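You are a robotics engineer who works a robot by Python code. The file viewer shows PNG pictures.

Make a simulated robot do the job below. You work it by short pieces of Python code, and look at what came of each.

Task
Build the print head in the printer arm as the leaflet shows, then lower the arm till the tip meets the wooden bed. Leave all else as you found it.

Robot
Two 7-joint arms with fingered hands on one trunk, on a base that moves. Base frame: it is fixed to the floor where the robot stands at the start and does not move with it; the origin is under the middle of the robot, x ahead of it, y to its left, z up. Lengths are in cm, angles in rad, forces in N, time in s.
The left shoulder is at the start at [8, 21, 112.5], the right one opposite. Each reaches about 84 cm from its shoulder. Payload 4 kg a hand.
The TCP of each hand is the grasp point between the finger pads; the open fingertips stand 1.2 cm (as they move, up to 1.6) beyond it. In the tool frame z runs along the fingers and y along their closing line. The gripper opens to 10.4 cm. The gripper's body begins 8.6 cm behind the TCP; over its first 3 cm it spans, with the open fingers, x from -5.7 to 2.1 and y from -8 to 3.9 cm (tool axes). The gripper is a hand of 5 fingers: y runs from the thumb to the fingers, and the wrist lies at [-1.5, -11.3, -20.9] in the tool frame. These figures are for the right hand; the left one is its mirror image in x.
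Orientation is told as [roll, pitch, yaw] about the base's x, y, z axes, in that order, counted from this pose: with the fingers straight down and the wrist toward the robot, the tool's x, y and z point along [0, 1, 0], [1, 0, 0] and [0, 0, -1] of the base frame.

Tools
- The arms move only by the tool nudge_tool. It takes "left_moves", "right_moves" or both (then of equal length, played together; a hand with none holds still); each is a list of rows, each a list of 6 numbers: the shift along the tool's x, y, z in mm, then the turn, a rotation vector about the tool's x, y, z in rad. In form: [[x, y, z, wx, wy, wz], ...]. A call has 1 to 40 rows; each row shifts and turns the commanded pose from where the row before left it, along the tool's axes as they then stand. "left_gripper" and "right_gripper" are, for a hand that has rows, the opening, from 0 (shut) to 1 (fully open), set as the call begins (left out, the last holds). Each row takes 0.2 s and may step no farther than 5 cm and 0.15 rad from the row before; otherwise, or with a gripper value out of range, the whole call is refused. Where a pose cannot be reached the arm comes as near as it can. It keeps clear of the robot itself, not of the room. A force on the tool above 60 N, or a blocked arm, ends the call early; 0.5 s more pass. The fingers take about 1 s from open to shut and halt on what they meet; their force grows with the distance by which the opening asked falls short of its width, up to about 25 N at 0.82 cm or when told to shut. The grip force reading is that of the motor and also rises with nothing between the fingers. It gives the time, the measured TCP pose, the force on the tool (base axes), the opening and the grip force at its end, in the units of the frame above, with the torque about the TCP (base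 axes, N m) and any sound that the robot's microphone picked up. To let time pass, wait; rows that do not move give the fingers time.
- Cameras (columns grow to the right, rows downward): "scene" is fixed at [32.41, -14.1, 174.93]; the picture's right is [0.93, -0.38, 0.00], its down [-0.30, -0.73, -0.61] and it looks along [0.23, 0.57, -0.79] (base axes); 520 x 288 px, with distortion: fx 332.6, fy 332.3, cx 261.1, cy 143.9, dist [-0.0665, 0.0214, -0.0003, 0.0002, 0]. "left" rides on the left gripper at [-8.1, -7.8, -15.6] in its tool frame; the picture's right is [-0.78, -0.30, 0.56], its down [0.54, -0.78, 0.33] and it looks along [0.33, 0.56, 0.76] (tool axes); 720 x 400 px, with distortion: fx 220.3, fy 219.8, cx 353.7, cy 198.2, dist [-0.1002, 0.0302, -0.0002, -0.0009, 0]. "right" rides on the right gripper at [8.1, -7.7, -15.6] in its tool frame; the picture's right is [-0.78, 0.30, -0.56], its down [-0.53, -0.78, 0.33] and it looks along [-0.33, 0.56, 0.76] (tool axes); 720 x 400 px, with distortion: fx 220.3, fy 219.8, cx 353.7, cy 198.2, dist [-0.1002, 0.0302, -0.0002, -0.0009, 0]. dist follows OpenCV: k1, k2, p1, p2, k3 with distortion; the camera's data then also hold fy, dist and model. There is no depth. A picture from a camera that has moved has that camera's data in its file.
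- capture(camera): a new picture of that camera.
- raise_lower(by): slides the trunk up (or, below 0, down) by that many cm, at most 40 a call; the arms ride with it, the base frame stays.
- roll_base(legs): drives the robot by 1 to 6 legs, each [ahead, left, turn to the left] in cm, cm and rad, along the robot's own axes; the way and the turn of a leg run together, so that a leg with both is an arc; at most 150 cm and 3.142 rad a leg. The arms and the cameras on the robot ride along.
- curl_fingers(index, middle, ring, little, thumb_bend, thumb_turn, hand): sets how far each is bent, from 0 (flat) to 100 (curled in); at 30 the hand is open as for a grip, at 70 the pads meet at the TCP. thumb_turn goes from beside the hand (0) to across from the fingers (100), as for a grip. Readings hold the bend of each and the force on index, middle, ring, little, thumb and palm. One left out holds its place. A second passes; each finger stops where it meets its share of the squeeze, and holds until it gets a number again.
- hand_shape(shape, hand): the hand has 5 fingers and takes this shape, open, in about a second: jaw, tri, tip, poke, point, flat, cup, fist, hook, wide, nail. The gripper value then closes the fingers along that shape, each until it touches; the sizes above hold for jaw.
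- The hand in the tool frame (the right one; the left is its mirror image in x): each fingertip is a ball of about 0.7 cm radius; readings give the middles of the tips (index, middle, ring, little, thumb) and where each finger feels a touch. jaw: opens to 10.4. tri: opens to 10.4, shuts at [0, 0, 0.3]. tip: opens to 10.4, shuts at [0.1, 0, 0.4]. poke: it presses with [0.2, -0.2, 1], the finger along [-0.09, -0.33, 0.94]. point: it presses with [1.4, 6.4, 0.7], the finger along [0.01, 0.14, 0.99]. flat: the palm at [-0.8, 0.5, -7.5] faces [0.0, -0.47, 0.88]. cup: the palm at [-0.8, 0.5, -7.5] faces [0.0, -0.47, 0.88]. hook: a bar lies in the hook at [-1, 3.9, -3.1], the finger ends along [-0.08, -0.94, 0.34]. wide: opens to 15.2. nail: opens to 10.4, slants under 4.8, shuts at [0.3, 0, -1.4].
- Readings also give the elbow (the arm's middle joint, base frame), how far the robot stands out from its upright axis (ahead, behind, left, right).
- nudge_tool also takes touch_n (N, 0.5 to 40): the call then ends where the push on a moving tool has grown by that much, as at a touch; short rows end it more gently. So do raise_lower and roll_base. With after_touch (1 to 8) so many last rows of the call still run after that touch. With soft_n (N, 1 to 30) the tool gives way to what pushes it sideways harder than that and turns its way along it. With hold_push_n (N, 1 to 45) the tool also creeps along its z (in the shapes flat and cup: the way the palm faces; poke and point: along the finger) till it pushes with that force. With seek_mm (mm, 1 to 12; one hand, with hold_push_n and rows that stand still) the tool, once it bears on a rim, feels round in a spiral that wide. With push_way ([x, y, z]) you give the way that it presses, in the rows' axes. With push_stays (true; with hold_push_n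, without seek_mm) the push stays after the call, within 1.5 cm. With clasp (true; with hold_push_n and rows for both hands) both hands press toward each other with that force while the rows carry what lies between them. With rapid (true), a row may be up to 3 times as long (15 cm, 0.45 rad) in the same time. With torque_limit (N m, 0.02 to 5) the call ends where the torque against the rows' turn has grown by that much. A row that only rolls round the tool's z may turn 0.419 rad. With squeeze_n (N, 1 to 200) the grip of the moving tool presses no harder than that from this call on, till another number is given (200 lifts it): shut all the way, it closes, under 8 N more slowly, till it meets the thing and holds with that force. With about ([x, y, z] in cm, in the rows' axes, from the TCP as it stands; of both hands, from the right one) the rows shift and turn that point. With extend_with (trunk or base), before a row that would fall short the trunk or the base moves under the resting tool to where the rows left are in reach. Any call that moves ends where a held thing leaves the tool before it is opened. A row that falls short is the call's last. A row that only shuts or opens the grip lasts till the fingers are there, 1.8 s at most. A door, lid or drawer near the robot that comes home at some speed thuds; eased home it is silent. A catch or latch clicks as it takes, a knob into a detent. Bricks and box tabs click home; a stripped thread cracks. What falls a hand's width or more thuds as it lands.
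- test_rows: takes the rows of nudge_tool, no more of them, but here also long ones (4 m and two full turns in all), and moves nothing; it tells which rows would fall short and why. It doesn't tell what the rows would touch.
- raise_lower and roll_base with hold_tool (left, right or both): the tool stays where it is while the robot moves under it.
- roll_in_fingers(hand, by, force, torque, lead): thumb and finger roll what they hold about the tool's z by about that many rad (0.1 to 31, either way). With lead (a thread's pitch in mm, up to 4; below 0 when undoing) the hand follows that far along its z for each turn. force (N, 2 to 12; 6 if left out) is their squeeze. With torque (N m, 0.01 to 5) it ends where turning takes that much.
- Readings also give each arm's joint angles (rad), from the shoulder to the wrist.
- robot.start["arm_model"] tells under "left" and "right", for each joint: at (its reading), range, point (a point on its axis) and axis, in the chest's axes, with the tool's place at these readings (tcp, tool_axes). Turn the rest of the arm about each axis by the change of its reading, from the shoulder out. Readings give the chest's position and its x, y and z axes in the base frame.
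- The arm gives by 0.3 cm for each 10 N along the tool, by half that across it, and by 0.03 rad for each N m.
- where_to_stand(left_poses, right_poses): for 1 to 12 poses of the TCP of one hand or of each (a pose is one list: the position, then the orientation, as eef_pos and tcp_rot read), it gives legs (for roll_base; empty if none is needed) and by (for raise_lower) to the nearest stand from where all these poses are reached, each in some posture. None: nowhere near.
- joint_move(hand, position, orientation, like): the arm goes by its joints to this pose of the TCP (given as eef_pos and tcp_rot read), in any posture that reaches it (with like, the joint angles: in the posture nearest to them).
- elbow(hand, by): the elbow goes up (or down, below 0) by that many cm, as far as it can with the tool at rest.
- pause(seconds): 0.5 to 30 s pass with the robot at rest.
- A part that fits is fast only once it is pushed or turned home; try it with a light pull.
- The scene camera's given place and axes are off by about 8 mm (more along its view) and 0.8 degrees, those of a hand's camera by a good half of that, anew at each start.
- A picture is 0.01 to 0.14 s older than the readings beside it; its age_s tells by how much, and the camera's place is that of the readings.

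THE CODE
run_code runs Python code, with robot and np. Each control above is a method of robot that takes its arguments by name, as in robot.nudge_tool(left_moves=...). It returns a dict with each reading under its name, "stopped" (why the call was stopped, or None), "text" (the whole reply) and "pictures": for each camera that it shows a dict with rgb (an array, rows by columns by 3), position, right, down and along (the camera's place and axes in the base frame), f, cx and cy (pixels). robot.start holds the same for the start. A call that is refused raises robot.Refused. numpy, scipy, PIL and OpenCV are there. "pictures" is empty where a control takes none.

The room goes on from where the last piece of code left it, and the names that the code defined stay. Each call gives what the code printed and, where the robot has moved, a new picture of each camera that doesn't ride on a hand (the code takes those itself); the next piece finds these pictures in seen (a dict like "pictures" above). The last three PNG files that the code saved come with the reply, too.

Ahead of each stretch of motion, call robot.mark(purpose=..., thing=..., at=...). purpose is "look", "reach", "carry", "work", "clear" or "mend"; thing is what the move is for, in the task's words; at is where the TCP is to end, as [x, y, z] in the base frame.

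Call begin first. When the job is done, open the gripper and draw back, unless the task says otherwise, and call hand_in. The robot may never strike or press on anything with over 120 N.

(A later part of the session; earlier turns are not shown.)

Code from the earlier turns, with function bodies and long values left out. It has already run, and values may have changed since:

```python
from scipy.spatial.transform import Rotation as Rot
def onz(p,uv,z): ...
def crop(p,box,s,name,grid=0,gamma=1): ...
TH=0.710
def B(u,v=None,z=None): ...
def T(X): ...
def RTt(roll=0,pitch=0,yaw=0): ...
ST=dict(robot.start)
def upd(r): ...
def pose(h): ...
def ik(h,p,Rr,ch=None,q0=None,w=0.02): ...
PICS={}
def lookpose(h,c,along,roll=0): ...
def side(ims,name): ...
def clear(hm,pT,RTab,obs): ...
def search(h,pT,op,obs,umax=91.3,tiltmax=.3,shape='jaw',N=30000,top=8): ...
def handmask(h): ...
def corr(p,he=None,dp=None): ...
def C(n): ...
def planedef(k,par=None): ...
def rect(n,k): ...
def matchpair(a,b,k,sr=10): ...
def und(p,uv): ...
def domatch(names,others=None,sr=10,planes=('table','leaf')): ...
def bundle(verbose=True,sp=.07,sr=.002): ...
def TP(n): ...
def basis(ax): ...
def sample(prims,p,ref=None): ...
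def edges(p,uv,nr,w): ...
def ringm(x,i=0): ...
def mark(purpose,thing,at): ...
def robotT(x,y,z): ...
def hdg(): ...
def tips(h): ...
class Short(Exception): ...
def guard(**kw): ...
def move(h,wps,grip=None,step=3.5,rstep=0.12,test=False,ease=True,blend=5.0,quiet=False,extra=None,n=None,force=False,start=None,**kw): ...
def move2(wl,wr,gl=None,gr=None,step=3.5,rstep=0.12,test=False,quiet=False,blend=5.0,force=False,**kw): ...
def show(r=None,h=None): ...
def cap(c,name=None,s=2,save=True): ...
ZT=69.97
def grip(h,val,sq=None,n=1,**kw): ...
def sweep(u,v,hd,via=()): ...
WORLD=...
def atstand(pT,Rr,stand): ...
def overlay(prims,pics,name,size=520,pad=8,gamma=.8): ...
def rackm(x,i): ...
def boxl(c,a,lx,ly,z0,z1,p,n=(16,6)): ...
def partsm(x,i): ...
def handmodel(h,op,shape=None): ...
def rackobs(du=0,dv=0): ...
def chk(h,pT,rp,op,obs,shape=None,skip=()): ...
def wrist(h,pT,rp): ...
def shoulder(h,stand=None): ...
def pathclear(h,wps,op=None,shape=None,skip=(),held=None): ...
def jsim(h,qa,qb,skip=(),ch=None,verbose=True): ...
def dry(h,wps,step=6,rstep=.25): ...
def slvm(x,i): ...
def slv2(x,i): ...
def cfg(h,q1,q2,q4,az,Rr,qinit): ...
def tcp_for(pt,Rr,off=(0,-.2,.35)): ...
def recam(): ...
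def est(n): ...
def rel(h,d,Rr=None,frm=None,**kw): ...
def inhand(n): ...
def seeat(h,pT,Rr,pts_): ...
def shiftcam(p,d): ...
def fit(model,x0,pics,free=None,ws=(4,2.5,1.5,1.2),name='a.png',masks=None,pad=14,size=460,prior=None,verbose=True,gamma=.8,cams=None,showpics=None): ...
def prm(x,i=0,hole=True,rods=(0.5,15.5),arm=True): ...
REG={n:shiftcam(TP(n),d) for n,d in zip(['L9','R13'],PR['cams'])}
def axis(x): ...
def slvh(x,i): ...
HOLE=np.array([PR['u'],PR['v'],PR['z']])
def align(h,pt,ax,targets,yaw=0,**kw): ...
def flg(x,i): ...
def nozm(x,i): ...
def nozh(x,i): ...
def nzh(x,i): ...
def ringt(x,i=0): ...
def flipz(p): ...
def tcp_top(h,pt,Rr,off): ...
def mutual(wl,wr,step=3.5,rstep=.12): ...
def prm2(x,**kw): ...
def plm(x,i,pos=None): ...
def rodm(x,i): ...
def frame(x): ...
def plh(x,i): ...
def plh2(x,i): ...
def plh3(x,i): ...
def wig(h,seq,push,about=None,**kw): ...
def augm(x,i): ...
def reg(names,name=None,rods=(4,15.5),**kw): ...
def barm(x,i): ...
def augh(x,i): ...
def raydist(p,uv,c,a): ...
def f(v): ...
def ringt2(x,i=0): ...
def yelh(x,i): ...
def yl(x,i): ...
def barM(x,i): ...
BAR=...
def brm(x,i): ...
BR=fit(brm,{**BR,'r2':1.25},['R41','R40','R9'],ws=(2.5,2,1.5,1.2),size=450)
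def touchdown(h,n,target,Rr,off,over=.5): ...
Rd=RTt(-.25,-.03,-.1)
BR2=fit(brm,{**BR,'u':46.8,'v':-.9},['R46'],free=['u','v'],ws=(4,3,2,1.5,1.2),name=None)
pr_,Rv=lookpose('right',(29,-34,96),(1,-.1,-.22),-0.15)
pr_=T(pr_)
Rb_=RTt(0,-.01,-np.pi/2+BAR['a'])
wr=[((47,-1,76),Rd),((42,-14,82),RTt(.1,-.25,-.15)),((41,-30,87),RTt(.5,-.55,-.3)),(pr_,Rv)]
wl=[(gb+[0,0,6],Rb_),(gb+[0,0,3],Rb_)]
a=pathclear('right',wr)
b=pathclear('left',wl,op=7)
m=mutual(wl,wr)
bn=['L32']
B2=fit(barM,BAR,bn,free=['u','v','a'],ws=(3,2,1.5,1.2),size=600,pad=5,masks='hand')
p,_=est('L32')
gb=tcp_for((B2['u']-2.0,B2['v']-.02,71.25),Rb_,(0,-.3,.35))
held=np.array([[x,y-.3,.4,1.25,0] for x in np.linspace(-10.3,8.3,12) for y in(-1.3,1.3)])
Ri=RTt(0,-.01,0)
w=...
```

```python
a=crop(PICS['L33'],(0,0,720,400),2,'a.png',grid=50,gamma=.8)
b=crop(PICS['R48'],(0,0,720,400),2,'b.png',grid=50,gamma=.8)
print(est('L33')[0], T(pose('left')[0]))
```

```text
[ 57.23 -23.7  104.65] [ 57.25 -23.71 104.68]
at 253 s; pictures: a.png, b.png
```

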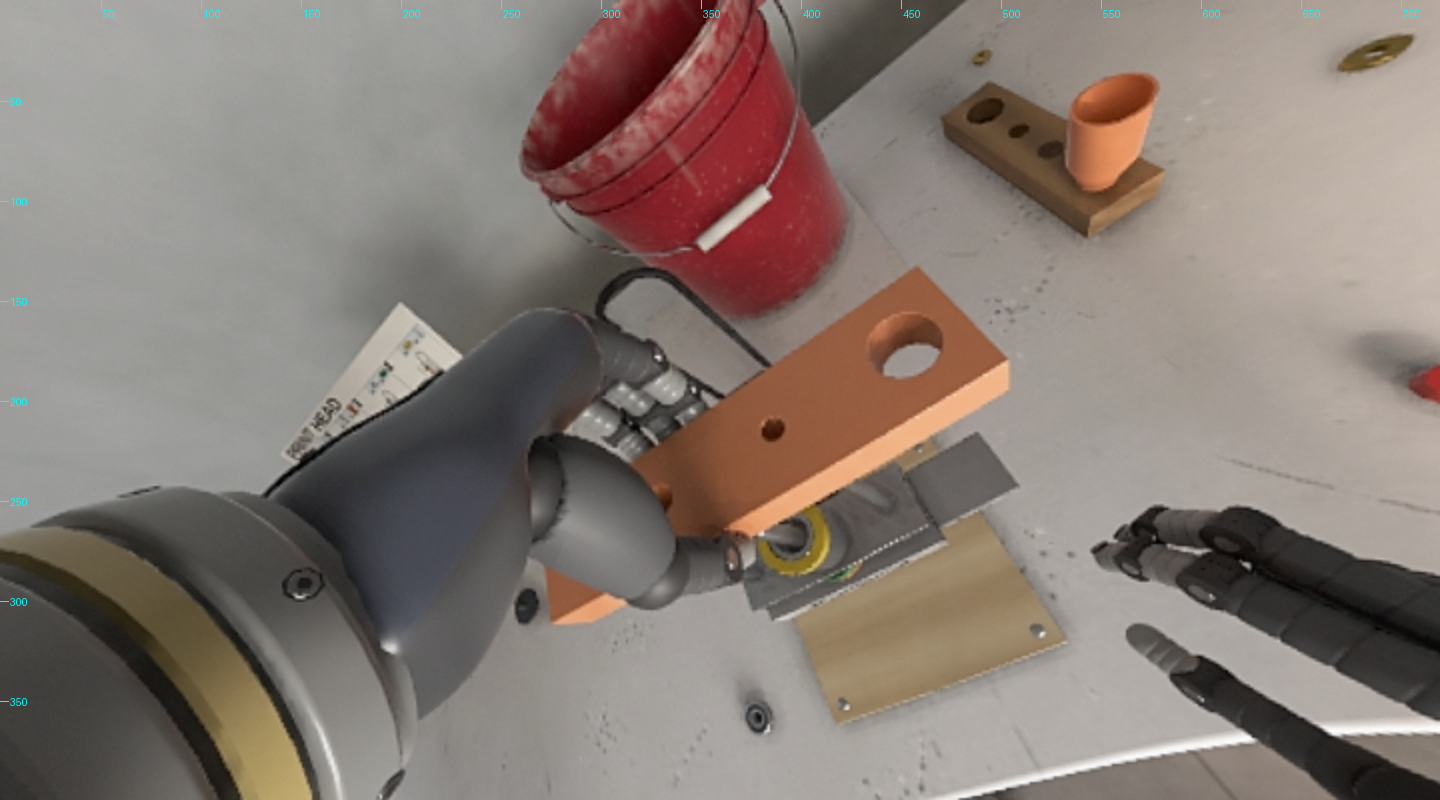

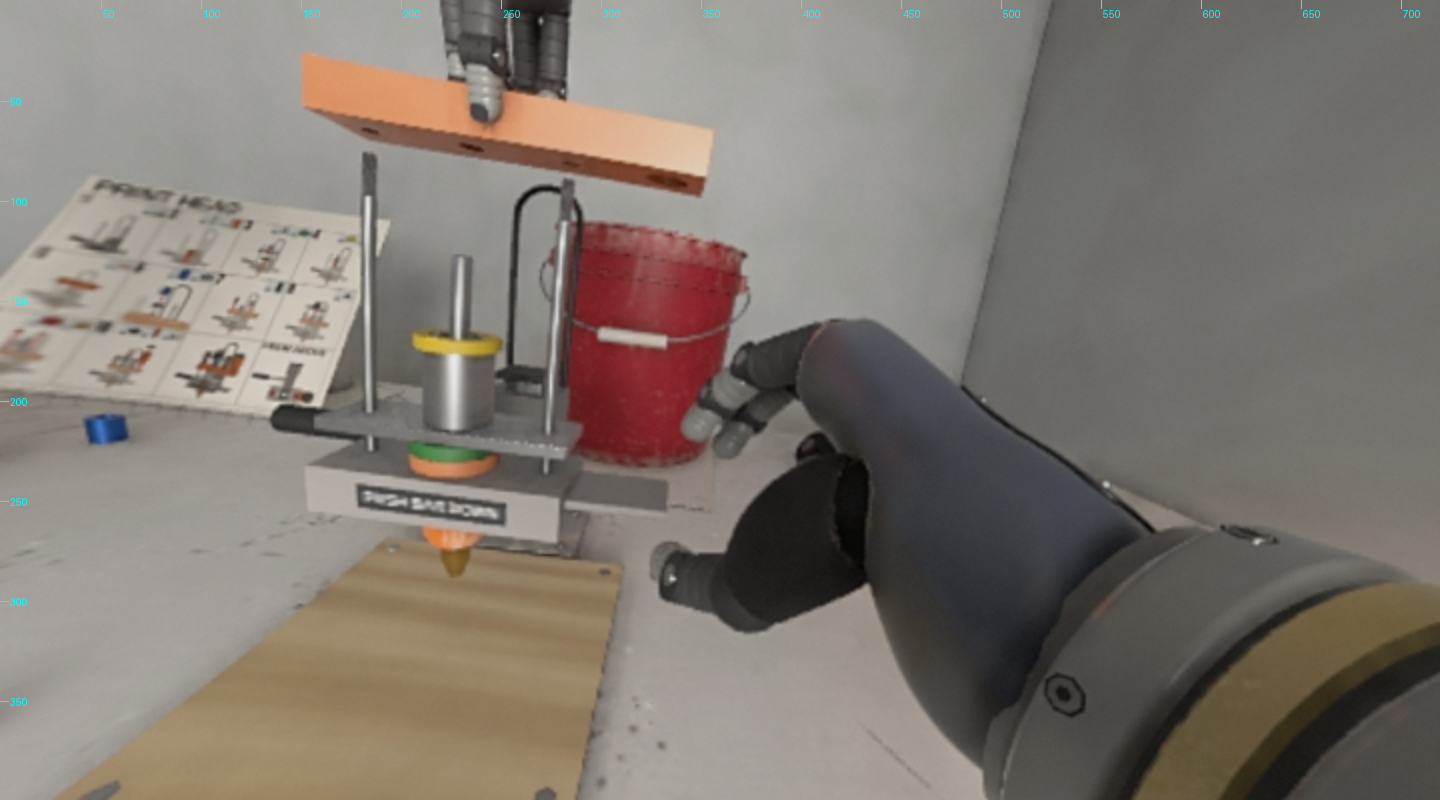

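```python
def barH(x,i):
    f,e,z=frame(x);c=np.array([x['u'],x['v'],x['z']])
    A=lambda a,b,k:c+a*x['ly']*f+b*e+k*x['t']*z
    L,Rr=x['e1'],-x['e2']
    if i==0: return [('line',A(-1,-3,0),A(-1,Rr,0)),('line',A(-1,-3,1),A(-1,Rr,1)),('line',A(1,-1.5,1),A(1,Rr,1)),('line',A(-1,Rr,1),A(1,Rr,1),8),('line',A(-1,Rr,0),A(-1,Rr,1),4),
        ('circ',A(0,-5.8,1),x['rh'],'full',z),('circ',A(0,-x['dh'],1),x['rb'],'full',z),('line',A(-1,L,1),A(-.1,L,1),5),('line',A(-1,L,1),A(-1,L-2,1),4)]
    return [('line',A(-1,L,0),A(-1,Rr,0)),('line',A(-1,L,1),A(-1,1,1),6),('line',A(-1,-5,1),A(-1,Rr,1),8),('line',A(1,L,0),A(1,Rr,0)),('line',A(-1,L,0),A(-1,L,1),5),('line',A(-1,Rr,0),A(-1,Rr,1),5),('line',A(-1,L,0),A(1,L,0),6),
        ('circ',A(0,5.8,0),x['rh'],'full',z),('circ',A(0,-5.8,0),x['rh'],'full',z),('circ',A(0,0,0),x['rc'],'full',z),('circ',A(0,-x['dh'],0),x['rb'],'full',z)]
x0=dict(u=57.1,v=-21.7,z=103.0,a=0,tx=0,ty=0,t=2.39,ly=2.49,e1=7.5,e2=13.5,rh=.43,rc=.63,dh=11.37,rb=1.25)
BH=fit(barH,x0,[REG['L33'],REG['R48']],free=['u','v','z','a','tx','ty'],ws=(6,4,2.5,1.5,1.2),masks='hand',name='a.png',size=900)
BH2=fit(barH,BH,[REG['L33'],REG['R48']],free=['u','v','z','a','tx','ty','t','ly','e1','e2','dh','rb','rh'],ws=(2,1.5,1.2),masks='hand')
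```

```text
u 57.12±0.01, v -21.55±0.01, z 102.79±0.01, a 0.011±0.001, tx 0.011±0.004, ty -0.023±0.001 | med 0.27 px
u 57.11±0.01, v -21.52±0.01, z 102.76±0.01, a 0.012±0.001, tx 0.002±0.003, ty -0.024±0.001, t 2.48±0.02, ly 2.46±0.01, e1 7.48±0.02, e2 13.58±0.02, dh 11.40±0.02, rb 1.26±0.01, rh 0.47±0.01 | med 0.21 px
at 253 s; pictures: a.png
```

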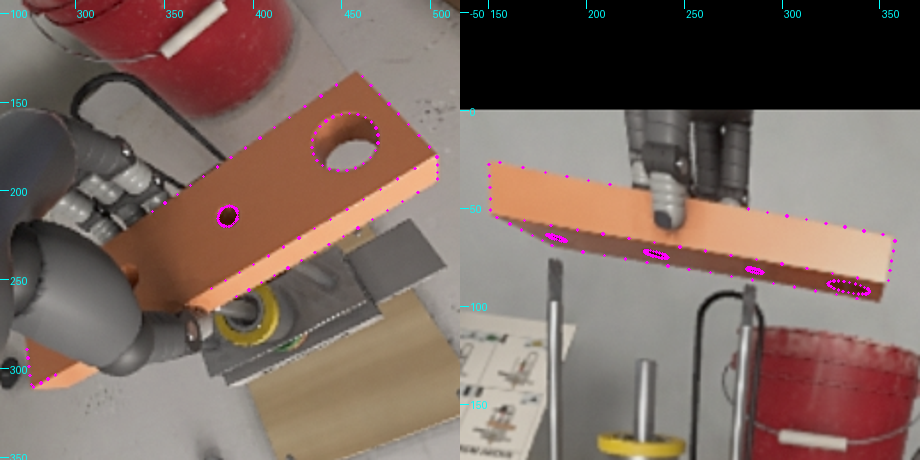

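```python
mark('carry','orange bar',(57.2,-23.6,93.6))
r=align('left',[57.115,-21.53,102.77],[0.005,-0.023,1],[[57.12,-21.44,102.2],[57.12,-21.44,100.2]],yaw=-0.009,step=0.5,touch_n=3)
cap('left','L34',save=False);cap('right','R49',save=False)
side([crop(PICS['R49'],(130,10,380,200),3,'/tmp/x.jpg',gamma=.8),crop(PICS['L34'],(270,120,520,310),3,'/tmp/x.jpg',gamma=.8)],'a.png')
```

```text
left [ 57.25 -23.46 102.24] rpy [-0.022, -0.015, -0.016] F [-0.7  0.3 -2. ] open 4.26 ff [4.2, 2.4, 1.3, 0.6, 8.6, 0.1] q [0.55, 1.77, -1.44, 1.31, 1.06, -1.83, 1.66] elb [ 54.   7. 118.]
 t 254.3 base [ 4.99 15.37] -1.018 chest z 112.48
   left_touch : [[-0.61, 2.4, 0.4], [1.12, 2.38, 0.37], [2.69, 2.31, 0.06], [4.22, 2.31, -0.82], [0.04, -2.65, 0.32]]
at 254 s; pictures: scene, a.png
```

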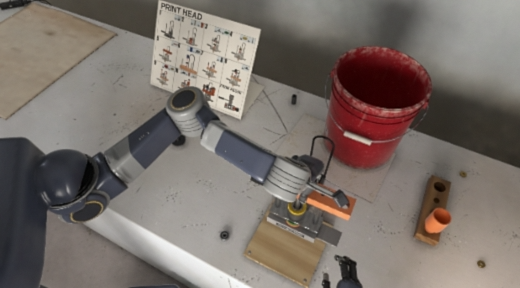

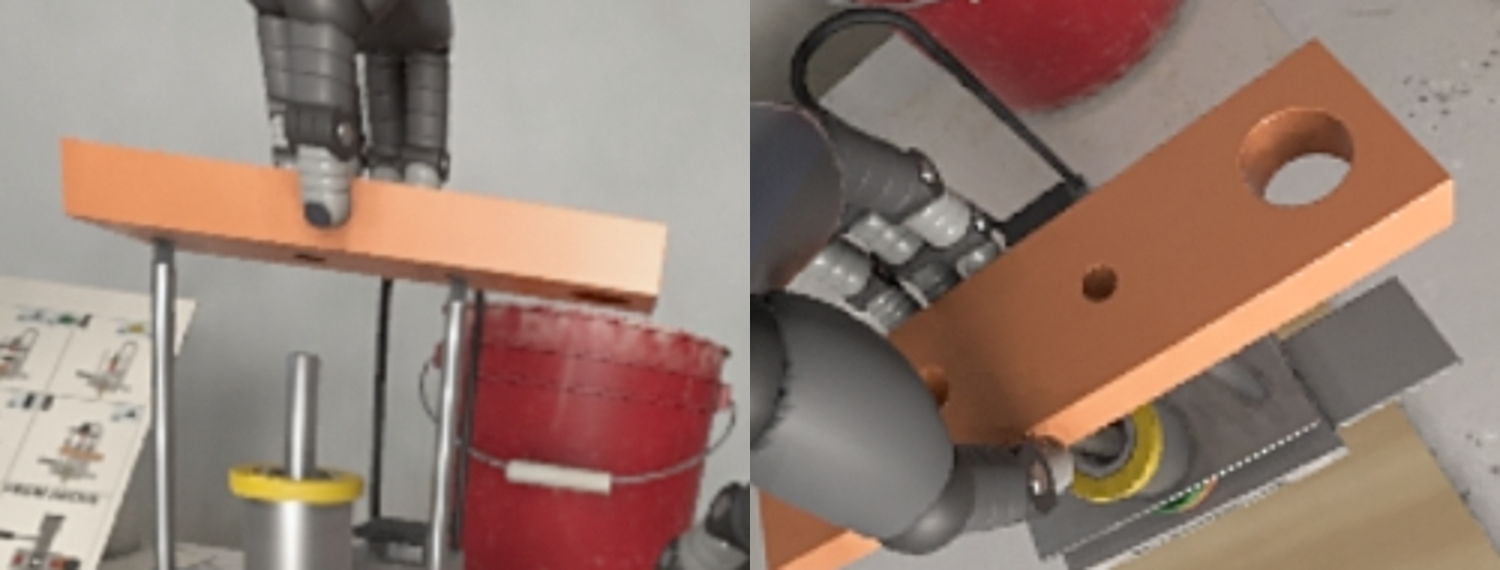

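```python
r=rel('left',[0,0,-8.7],step=0.8,touch_n=5,ease=False)
cap('left','L35',save=False);cap('right','R50',save=False)
side([crop(PICS['R50'],(130,40,380,230),3,'/tmp/x.jpg',gamma=.8),crop(PICS['L35'],(270,120,520,310),3,'/tmp/x.jpg',gamma=.8)],'a.png')
```

```text
STOPPED: stopped in row 3 (left hand): the force on the tool changed by as much as was asked; the commanded pose now lies on the row's line, as far along as the tool got
left [ 57.21 -23.42 101.26] rpy [-0.023, -0.012, -0.016] F [ 0.  -0.6 -2.5] open 4.28 ff [4.4, 2.6, 1.4, 0.8, 9.1, 0.0] q [0.55, 1.76, -1.44, 1.32, 1.05, -1.83, 1.66] elb [ 54.   7. 117.]
 t 255.6 base [ 4.99 15.37] -1.018 chest z 112.32
   left_touch : [[-0.63, 2.42, 0.42], [1.18, 2.34, 0.4], [2.74, 2.31, -0.05], [4.2, 2.28, -0.74], [-0.02, -2.66, 0.22]]
   stopped in row 3 (left hand) : the force on the tool changed by as much as was asked; the commanded pose now lies on the row's line, as far along as the tool got
at 256 s; pictures: scene, a.png
```

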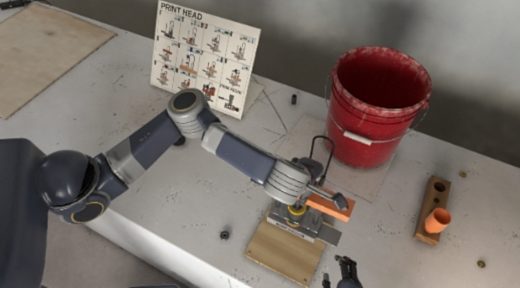

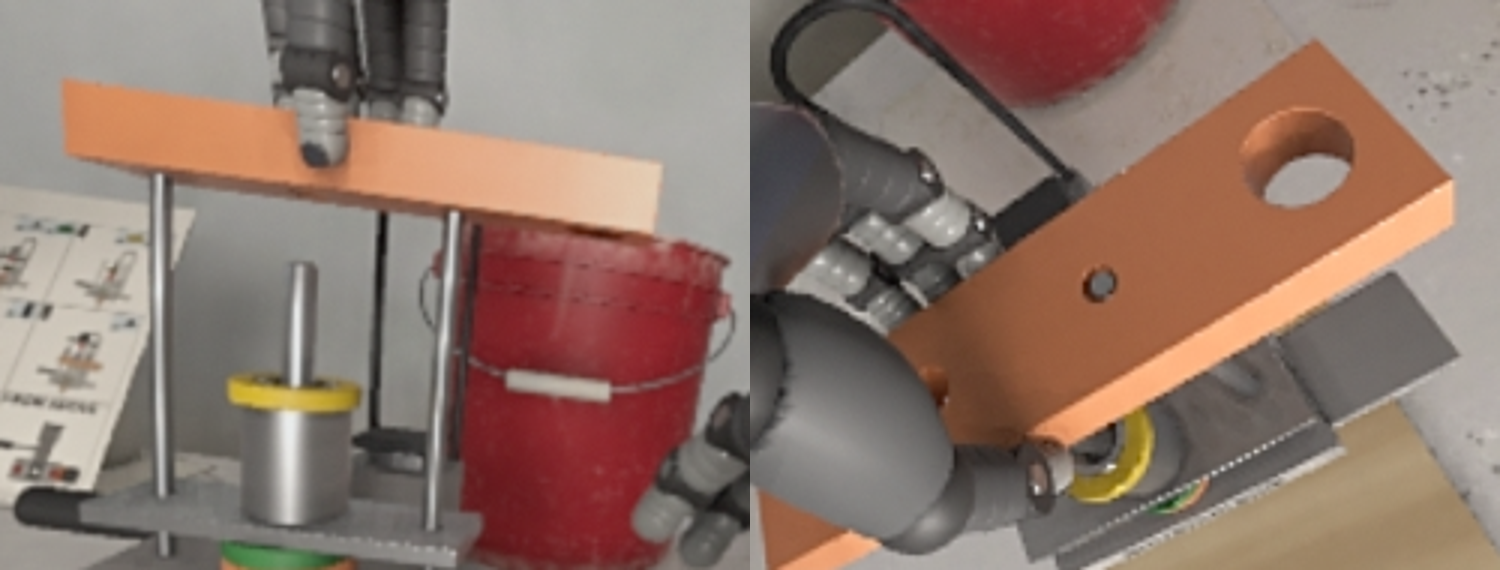

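```python
reg(['L35','R50'],rods=(4,14))
def barH2(x,i):
    p=barH(x,i)
    return p if i==0 else p[:3]+p[4:6]
x=dict(BH2);x.update(z=99.4,v=-21.4,ty=0,a=0)
BH3=fit(barH2,x,[REG['L35'],REG['R50']],free=['u','v','z','a','tx','ty'],ws=(4,2.5,1.5,1.2),masks='hand',name='a.png',size=700)
print(ST['left_moment'])
```

```text
| med 0.22 px
  cam offsets [[0.03, 0.06, -0.0, 2.32, -1.42, 0.84], [-0.07, 0.0, -0.04, -1.2, 0.93, 1.01]]
u 57.10±0.01, v -21.43±0.01, z 99.21±0.01, a 0.004±0.001, tx 0.014±0.005, ty 0.001±0.001 | med 0.19 px
[0.02, -0.01, 0.02]
at 256 s; pictures: a.png
```

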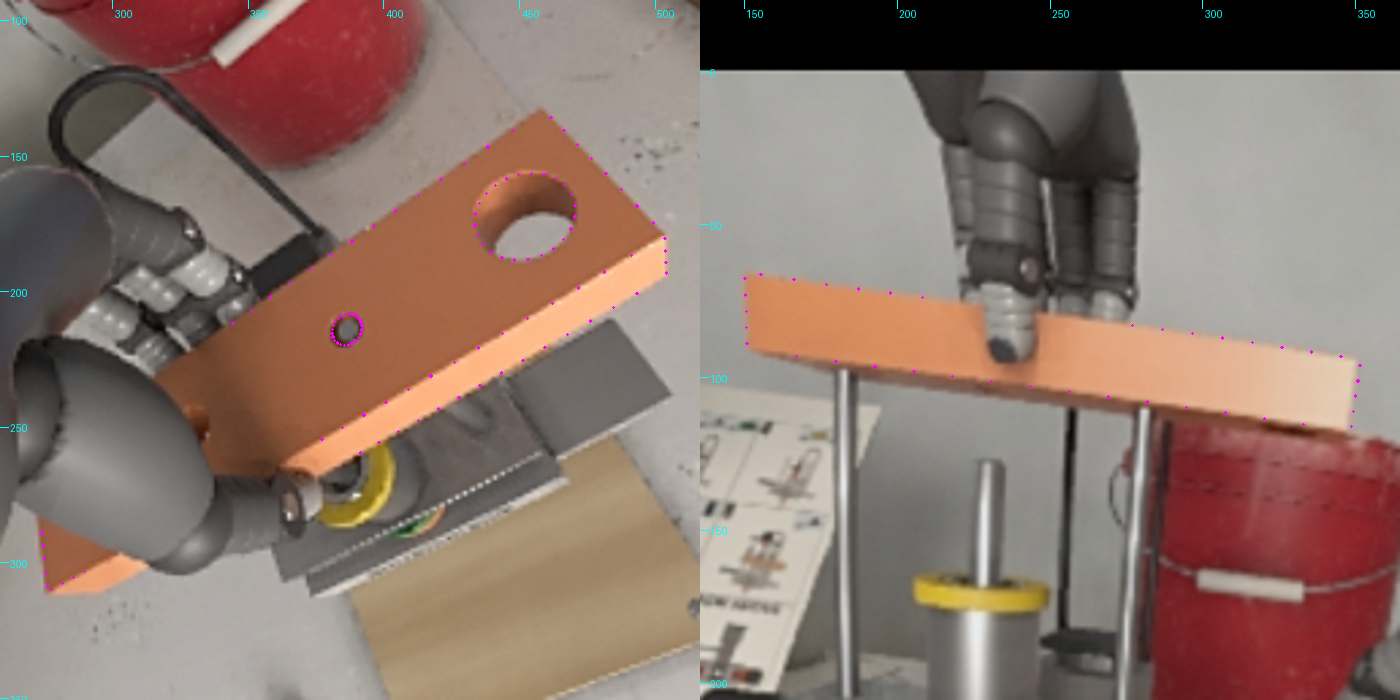

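```python
r=rel('left',[0,0,-7.7],step=0.7,touch_n=7,soft_n=2,ease=False)
cap('left','L36',save=False);cap('right','R51',save=False)
side([crop(PICS['R51'],(130,60,380,250),3,'/tmp/x.jpg',gamma=.8),crop(PICS['L36'],(270,120,520,310),3,'/tmp/x.jpg',gamma=.8)],'a.png')
```

```text
left [ 57.19 -23.41  93.68] rpy [-0.025, -0.014, -0.015] F [0.3 0.4 0.9] open 4.28 ff [5.0, 2.7, 1.4, 1.1, 9.0, 0.0] q [0.56, 1.6, -1.52, 1.37, 0.93, -1.74, 1.75] elb [ 55.   7. 113.]
 t 259.1 base [ 5.   15.38] -1.018 chest z 112.22
   left_touch : [[-0.64, 2.39, 0.4], [1.04, 2.3, 0.36], [2.65, 2.28, -0.03], [4.35, 2.29, -0.88], [-0.11, -2.59, 0.32]]
at 259 s; pictures: scene, a.png
```

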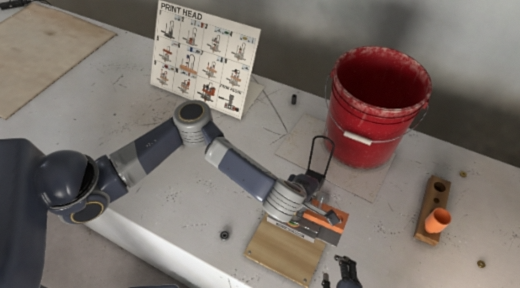

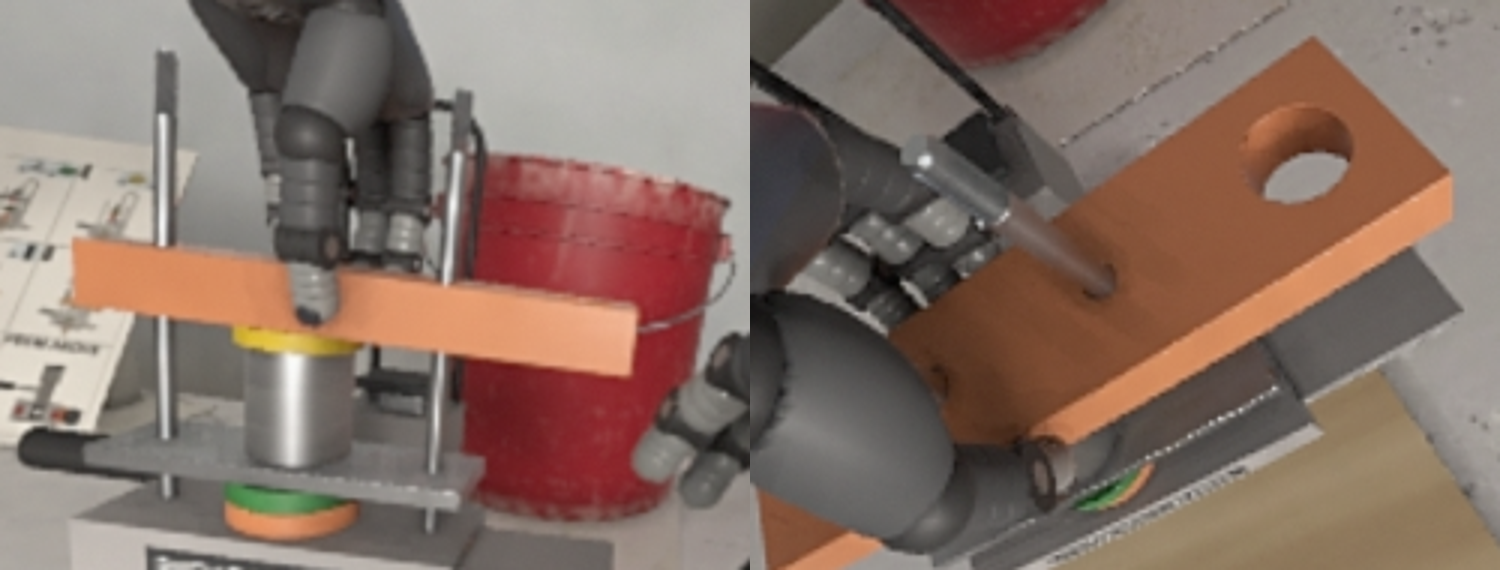

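```python
WORLD['bar']=('b',(54.6,-35,91.8),(59.6,-13.9,94.3))
for yaw in np.arange(-1.0,1.01,.2):
    out=[]
    for ro in (0,.05,.1):
        Rr=Rot.from_euler('z',TH+yaw).as_matrix()@Rot.from_euler('z',-TH).as_matrix()@RTt(ro,0,0)
        c=chk('left',(57.1,-21.42,95.0),Rr,3.2,WORLD,'nail',skip=('bar','shaft','yel','barrel'))
        out.append(c)
    q,e,el,wr=ik('left',B(57.1,-21.42,95),RTt(0,0,yaw))
    q2,e2,_,_=ik('left',B(47.2,-.85,70.5),RTt(0,0,yaw))
    print(round(yaw,1),out,round(e,2),round(e2,2))
side([crop(PICS['L33'],(360,335,400,375),12,'/tmp/x.jpg',grid=10),crop(PICS['L36'],(300,250,500,400),3.2,'/tmp/x.jpg',grid=50)],'a.png')
```

```text
-1.0 [{'rodL': 1.1, 'rodR': 1.1}, {'rodL': 1.4, 'rodR': 0.9}, {'rodL': 1.7, 'rodR': 0.7}] 0.0 0.0
-0.8 [{'rodL': 1.5, 'rodR': 1.8}, {'rodL': 1.9, 'rodR': 1.5}, {'rodL': 2.2, 'rodR': 1.2}] 0.0 0.0
-0.6 [{'rodL': 1.7, 'rodR': 2.4}, {'rodL': 1.8, 'rodR': 2.1}, {'rodL': 2.0, 'rodR': 1.7}] 0.0 0.0
-0.4 [{'rodL': 1.2}, {'rodL': 1.4, 'rodR': 2.6}, {'rodL': 1.6, 'rodR': 2.2}] 0.0 0.0
-0.2 [{'rodL': 0.9}, {'rodL': 1.1}, {'rodL': 1.3, 'rodR': 2.7}] 0.0 0.0
-0.0 [{'rodL': 0.5}, {'rodL': 0.7}, {'rodL': 0.9, 'rodR': 3.0}] 0.0 0.0
0.2 [{'rodL': -0.1}, {'rodL': 0.1}, {'rodL': 0.3}] 0.0 0.0
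0.4 [{'rodL': -0.7}, {'rodL': -0.3}, {'rodL': -0.1, 'rodR': 2.9}] 0.0 0.0
0.6 [{'rodL': -0.3, 'rodR': 2.9}, {'rodL': -0.1, 'rodR': 2.6}, {'rodL': 0.1, 'rodR': 2.3}] 0.0 0.0
0.8 [{'rodL': 0.2, 'rodR': 2.2}, {'rodL': 0.3, 'rodR': 2.0}, {'rodL': 0.6, 'rodR': 1.7}] 0.0 0.0
1.0 [{'rodL': 0.9, 'rodR': 1.6}, {'rodL': 0.9, 'rodR': 1.3}, {'rodL': 1.0, 'rodR': 1.1}] 0.0 0.0
at 259 s; pictures: a.png
```

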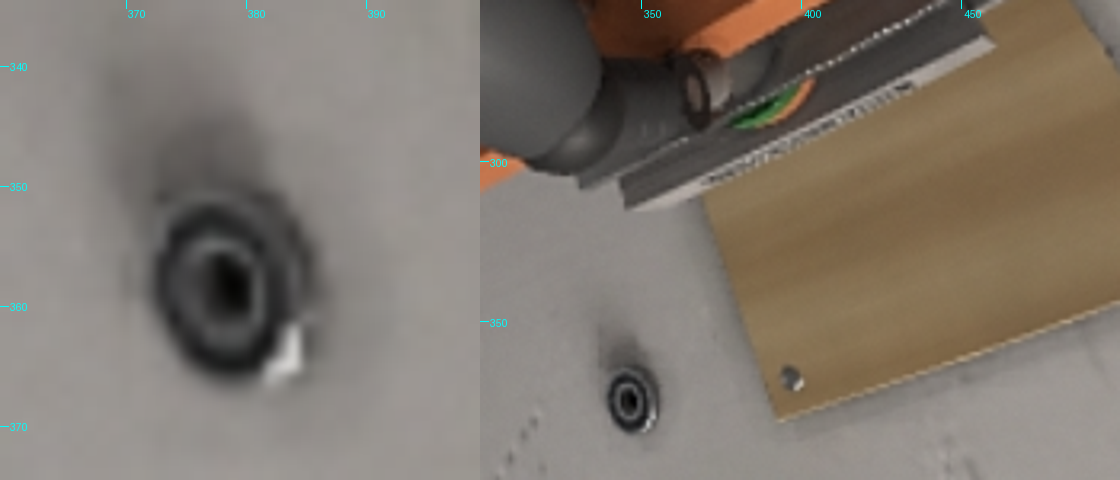

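```python
mark('clear','orange bar',(57.2,-23.4,104.5))
r=rel('left',[[0,0,.05]],grip=.64,n=3,quiet=True)
Rb=RTt(0,0,-.6)
wps=[((57.2,-23.4,105.5),RTt(0,0,0)),((50.5,-8,104),RTt(0,0,-.3)),((47.2,-.85,90),Rb),((47.2,-.85,76.5),Rb)]
print(ST['left_opening'])
c=pathclear('left',wps,op=6.6,skip=('bar',))
print(dry('left',wps))
if c>0.3:
    mark('reach','bearing',(47.2,-.85,70.4))
    r=move('left',wps)
    r=upd(robot.hand_shape(shape='nail',hand='left'));show(r,'left');print(ST['left_fingertips'])
    cap('left','L37');cap('right','R52',save=False)
    crop(PICS['R52'],(130,60,380,300),3,'a.png',gamma=.8)
```

```text
6.9
clearance (cm, at share of path): {'rodL': (1.6, 0.39), 'rodR': (2.0, 0.02), 'yel': (2.3, 0.02)}
(10, 'every row is in reach')
left [47.19 -0.7  76.47] rpy [0.011, 0.003, -0.598] F [-0.3 -1.  -0.2] open 6.9 ff [0.0, 0.1, 0.0, 0.0, 0.1, 0.0] q [1.46, 1.24, -2.26, 2.25, 0.19, -1.29, 1.62] elb [ 53.  33. 104.]
 t 265.1 base [ 4.99 15.37] -1.018 chest z 112.64
left [47.18 -0.69 76.47] rpy [0.011, 0.003, -0.598] F [-0.1  0.1 -0.7] open 9.17 ff [0.1, 0.0, 0.0, 0.0, 0.0, 0.0] q [1.46, 1.24, -2.25, 2.25, 0.19, -1.29, 1.62] elb [ 53.  33. 104.]
 t 266.0 base [ 4.99 15.37] -1.018 chest z 112.64
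[[0.07, 5.78, 0.19], [0.84, -0.42, -4.65], [2.53, -0.67, -5.36], [3.76, -0.99, -5.58], [0.01, -5.92, 0.25]]
at 268 s; pictures: scene, L37.png, a.png
```

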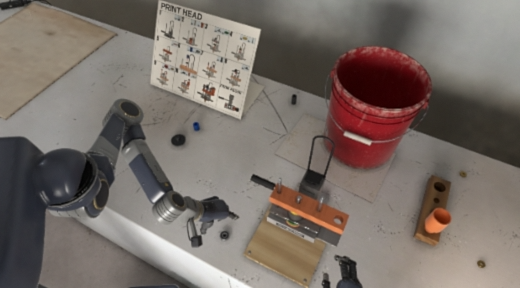

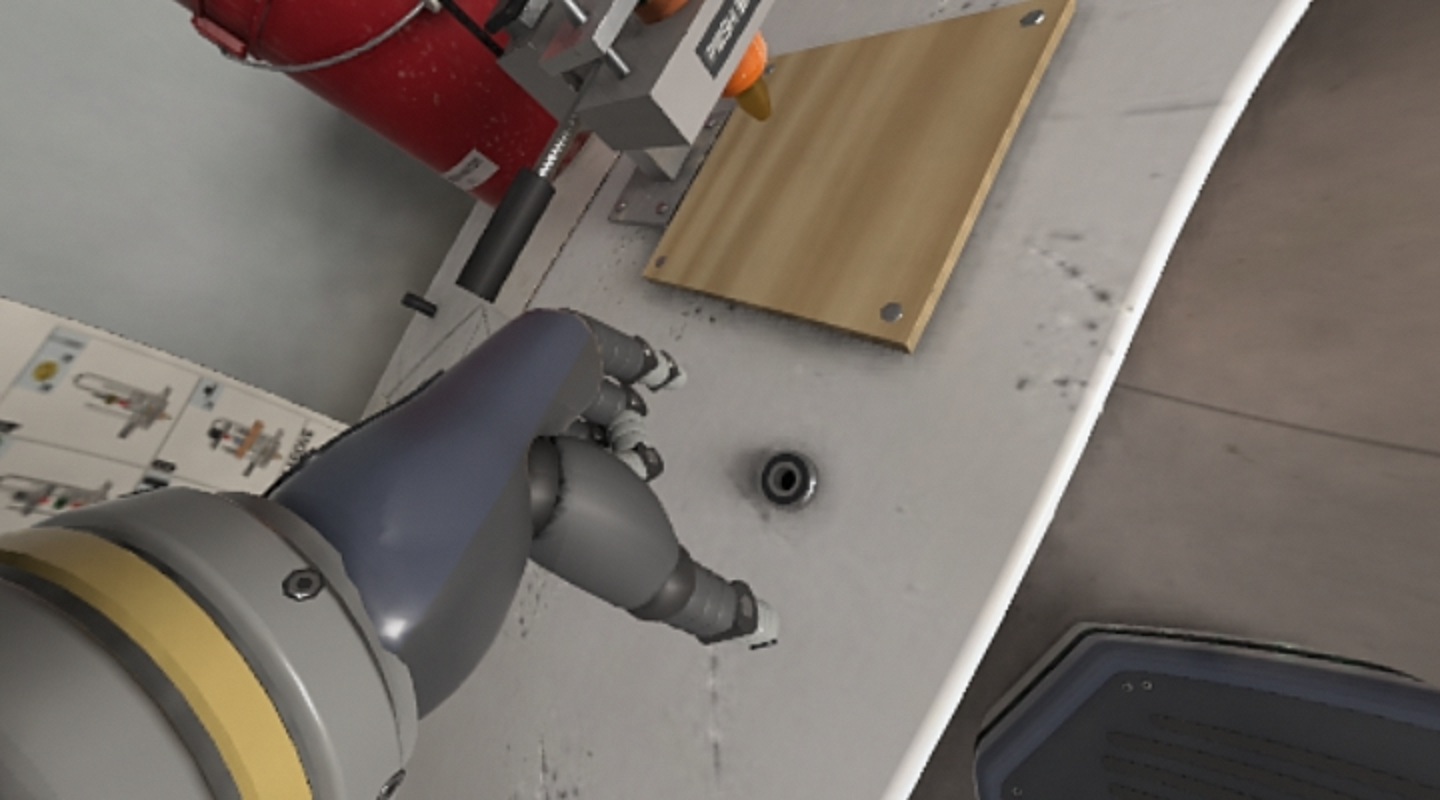

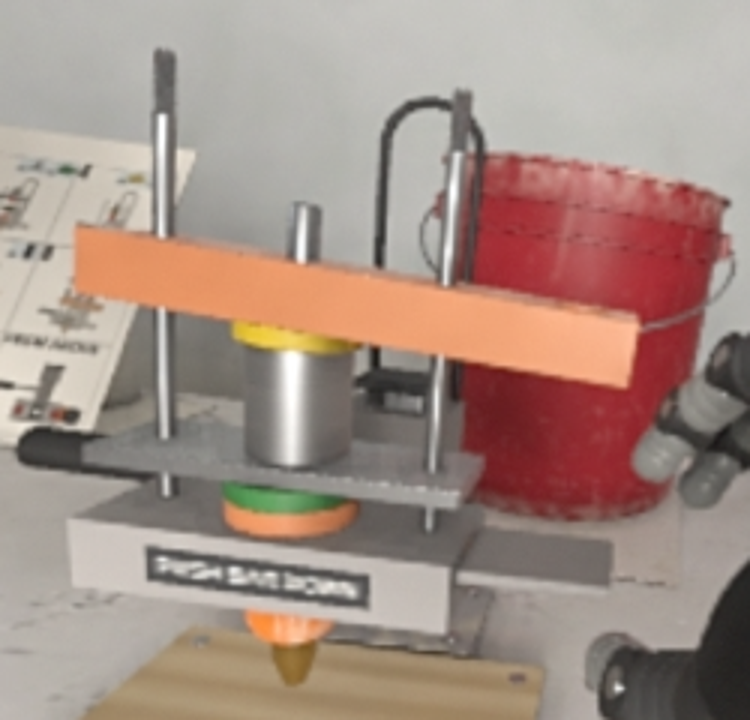

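```python
x=dict(u=47.2,v=-.85,h=.95,r=1.5,ri=.62,r2=1.25)
B2=fit(brm,x,['L37'],free=['u','v','r','ri','r2','h'],ws=(4,2.5,1.5,1.2),prior=dict(h=.1,r=.1,ri=.1,r2=.1),name='a.png',size=700)
print(est('L37')[0],T(pose('left')[0]))
```

```text
u 47.09±0.04, v -1.30±0.02, r 1.46±0.02, ri 0.61±0.02, r2 1.32±0.02, h 0.95±0.07 | med 0.34 px
[47.19 -0.69 76.46] [47.18 -0.69 76.47]
at 268 s; pictures: a.png
```

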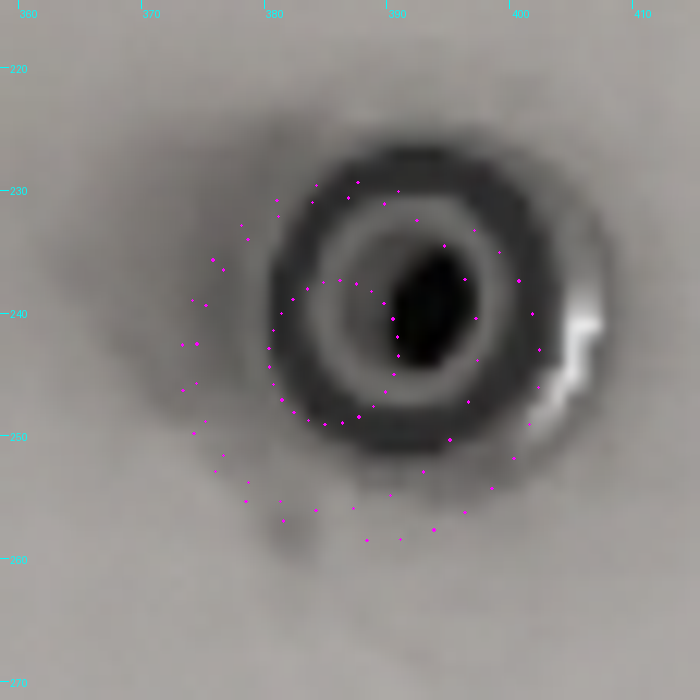

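```python
c=onz(TP('L37'),(391.8,239),ZT+.95);print(c)
def brm2(x,i):
    c1=(x['u'],x['v'],ZT+x['h'])
    return [('circ',c1,x['r2'],'full'),('circ',c1,x['r3'],'full'),('circ',c1,x['ri'],'full'),('circ',(x['u'],x['v'],ZT),x['r'],'near')]
x=dict(u=c[0],v=c[1],h=.95,r=1.5,ri=.62,r2=1.3,r3=.9)
B2=fit(brm2,x,['L37'],free=['u','v','r','ri','r2','r3','h'],ws=(1.5,1.2),prior=dict(h=.1,r=.1,ri=.1,r2=.1,r3=.1),name='a.png',size=700)
for n,uv in [('L36',(347,374.5)),('L33',(378,358.5))]: print(onz(TP(n),uv,ZT+.95))
print(tips('left'))
```

```text
[46.69 -1.99 70.92]
u 46.73±0.03, v -1.99±0.01, r 1.56±0.03, ri 0.60±0.01, r2 1.32±0.01, r3 0.92±0.01, h 0.92±0.07 | med 0.14 px
[46.93 -2.42 70.92]
[46.7  -2.13 70.92]
[[52.   -3.88 76.26]
 [47.29  0.19 81.13]
 [48.03  1.72 81.86]
 [48.46  2.91 82.09]
 [42.29  2.65 76.24]]
at 268 s; pictures: a.png
```

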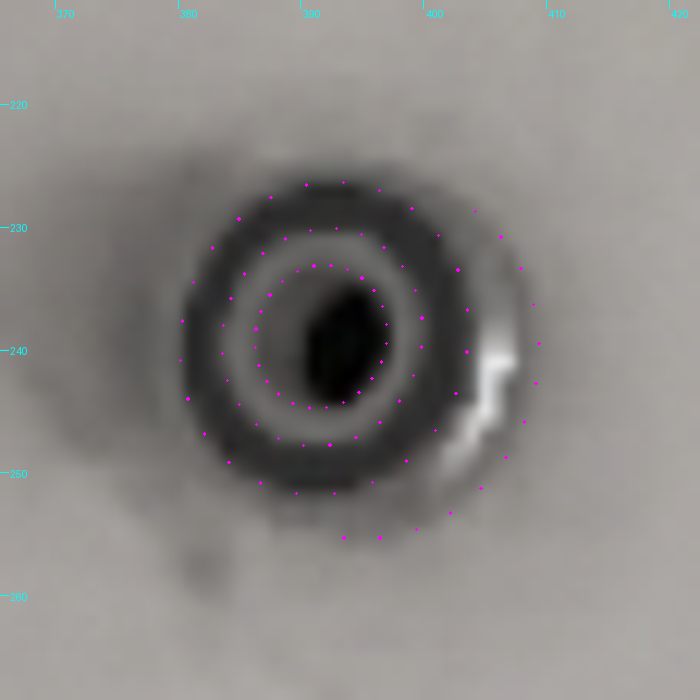

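```python
WORLD['bear']=('c',(46.73,-1.99),1.55,70,70.9)
r=rel('left',[46.73-47.19,-1.99+.69,72.6-76.46],grip=.40,step=1.2)
print(ST['left_fingertips']);print(tips('left')[[0,4]],tips('left')[[0,4]].mean(0))
cap('left','L38',save=False);crop(PICS['L38'],(300,160,440,300),7,'a.png',grid=20)
c=onz(TP('L38'),(365,235),ZT+.95)
```

```text
left [46.77 -2.27 72.66] rpy [0.012, 0.002, -0.6] F [-0.1 -0.2  0.6] open 4.13 ff [0.0, 0.0, 0.0, 0.0, 0.0, 0.0] q [1.41, 1.13, -2.31, 2.13, 0.09, -1.27, 1.65] elb [ 52.  31. 101.]
 t 272.1 base [ 4.99 15.37] -1.018 chest z 112.64
[[-0.13, 2.79, -1.33], [0.93, -0.27, -4.65], [2.48, -0.66, -5.53], [3.65, -0.74, -6.24], [-0.13, -2.88, -1.49]]
[[48.99 -3.97 73.98]
 [44.31 -0.77 74.15]] [46.65 -2.37 74.07]
at 272 s; pictures: scene, a.png
```

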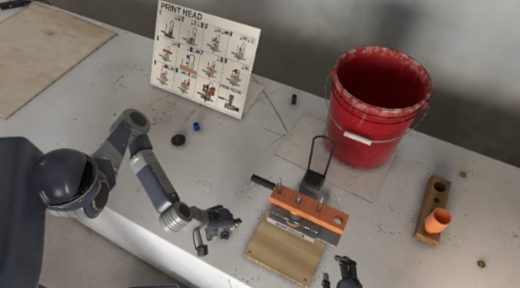

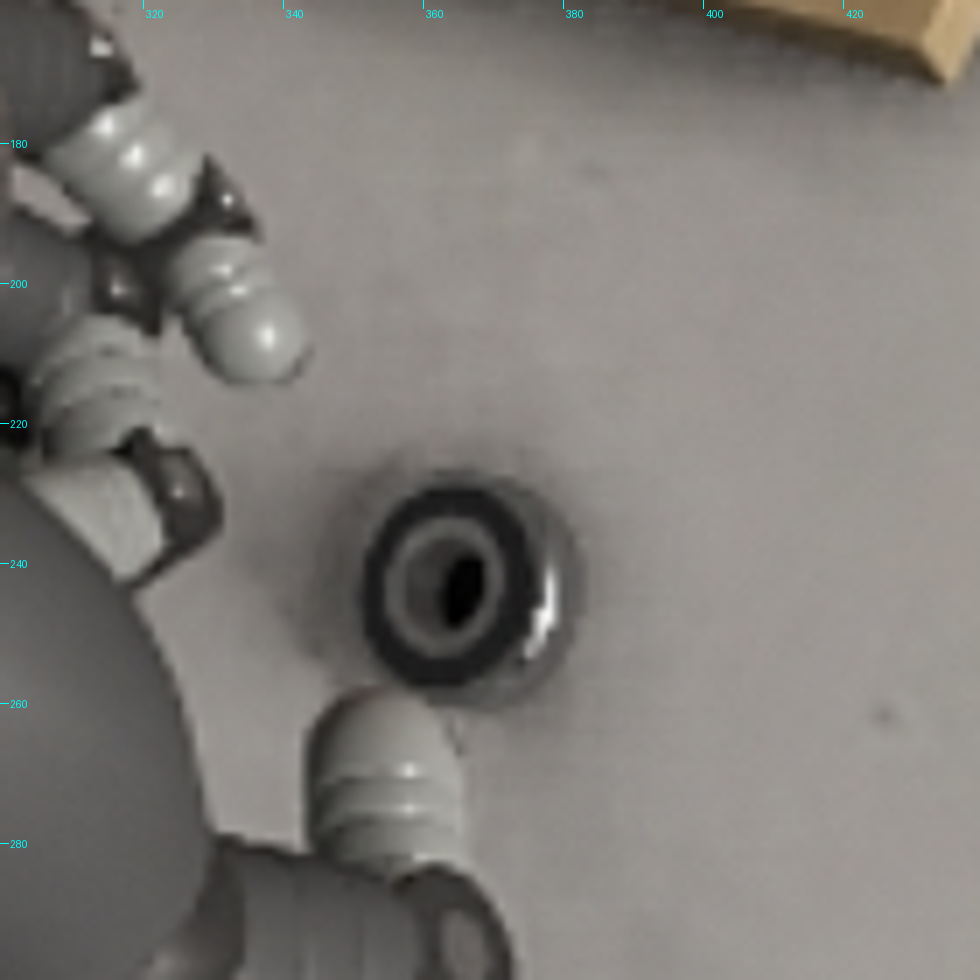

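```python
c=onz(TP('L38'),(363,243),ZT+.92);x=dict(B2);x.update(u=c[0],v=c[1])
B3=fit(brm2,x,['L38'],free=['u','v'],ws=(1.5,1.2))
pe,Re=est('L38');print(pe,T(pose('left')[0]))
ft=np.array(ST['left_fingertips'])
overlay([('circ',T(B(pe)+Re@ft[i]),.7,'full',T(B(pe)+Re@ft[i])-TP('L38')['position']) for i in(0,4)]+brm2(B3,0),['L38'],'a.png',size=800)
```

```text
u 46.78±0.01, v -2.02±0.01 | med 0.12 px
[46.82 -2.21 72.66] [46.77 -2.27 72.66]
at 272 s; pictures: a.png
```

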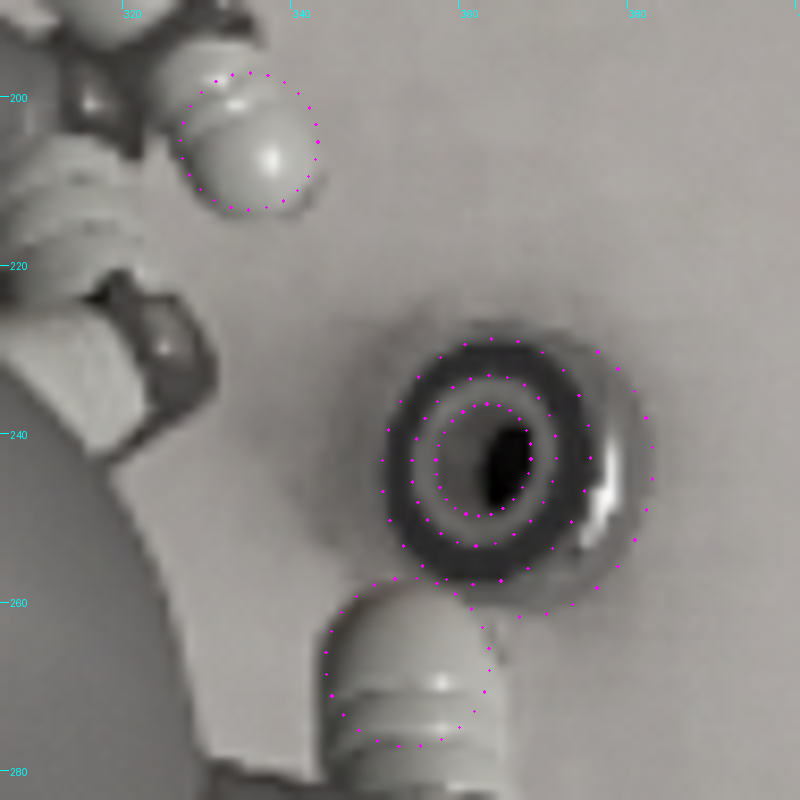

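```python
r=rel('left',[[.08,.29,-2.0]],step=1.0,quiet=True)
r=rel('left',[0,0,-1.8],step=.25,ease=False,touch_n=2.5);print(tips('left')[[0,4]])
if r['stopped']:
    r=grip('left',0,sq=6,hold_push_n=3)
    cap('left','L39',save=False);crop(PICS['L39'],(290,160,430,300),6,'a.png',grid=20);print(tips('left')[[0,4]])
```

```text
STOPPED: stopped in row 8 (left hand): the force on the tool changed by as much as was asked; the commanded pose now lies on the row's line, as far along as the tool got
left [46.82 -1.71 69.38] rpy [0.01, 0.001, -0.599] F [ 0.5 -0.3 -0.3] open 4.19 ff [0.1, 0.0, 0.0, 0.1, 0.0, 0.0] q [1.42, 1.09, -2.38, 2.05, 0.02, -1.21, 1.69] elb [ 52.  31. 100.]
 t 275.4 base [ 5.   15.38] -1.018 chest z 112.38
   stopped in row 8 (left hand) : the force on the tool changed by as much as was asked; the commanded pose now lies on the row's line, as far along as the tool got
[[49.13 -3.34 70.76]
 [44.5  -0.17 70.88]]
left [46.93 -1.79 69.37] rpy [0.008, 0.001, -0.599] F [-1.3 -0.2  3.6] open 2.7 ff [7.9, 0.0, 0.0, 0.0, 7.8, 0.0] q [1.42, 1.09, -2.39, 2.05, 0.01, -1.2, 1.69] elb [ 52.  31. 100.]
 t 277.3 base [ 4.99 15.37] -1.018 chest z 112.38
   left_touch : [[-0.45, 1.52, -1.26], None, None, None, [-0.09, -1.59, -1.21]]
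   tips [[-0.33, 1.98, -1.38], [0.96, -0.35, -5.63], [2.44, -0.77, -6.4], [3.57, -0.8, -6.96], [-0.13, -2.23, -1.47]]
[[48.37 -3.19 70.75]
 [45.01 -0.66 70.84]]
at 277 s; pictures: scene, a.png
```

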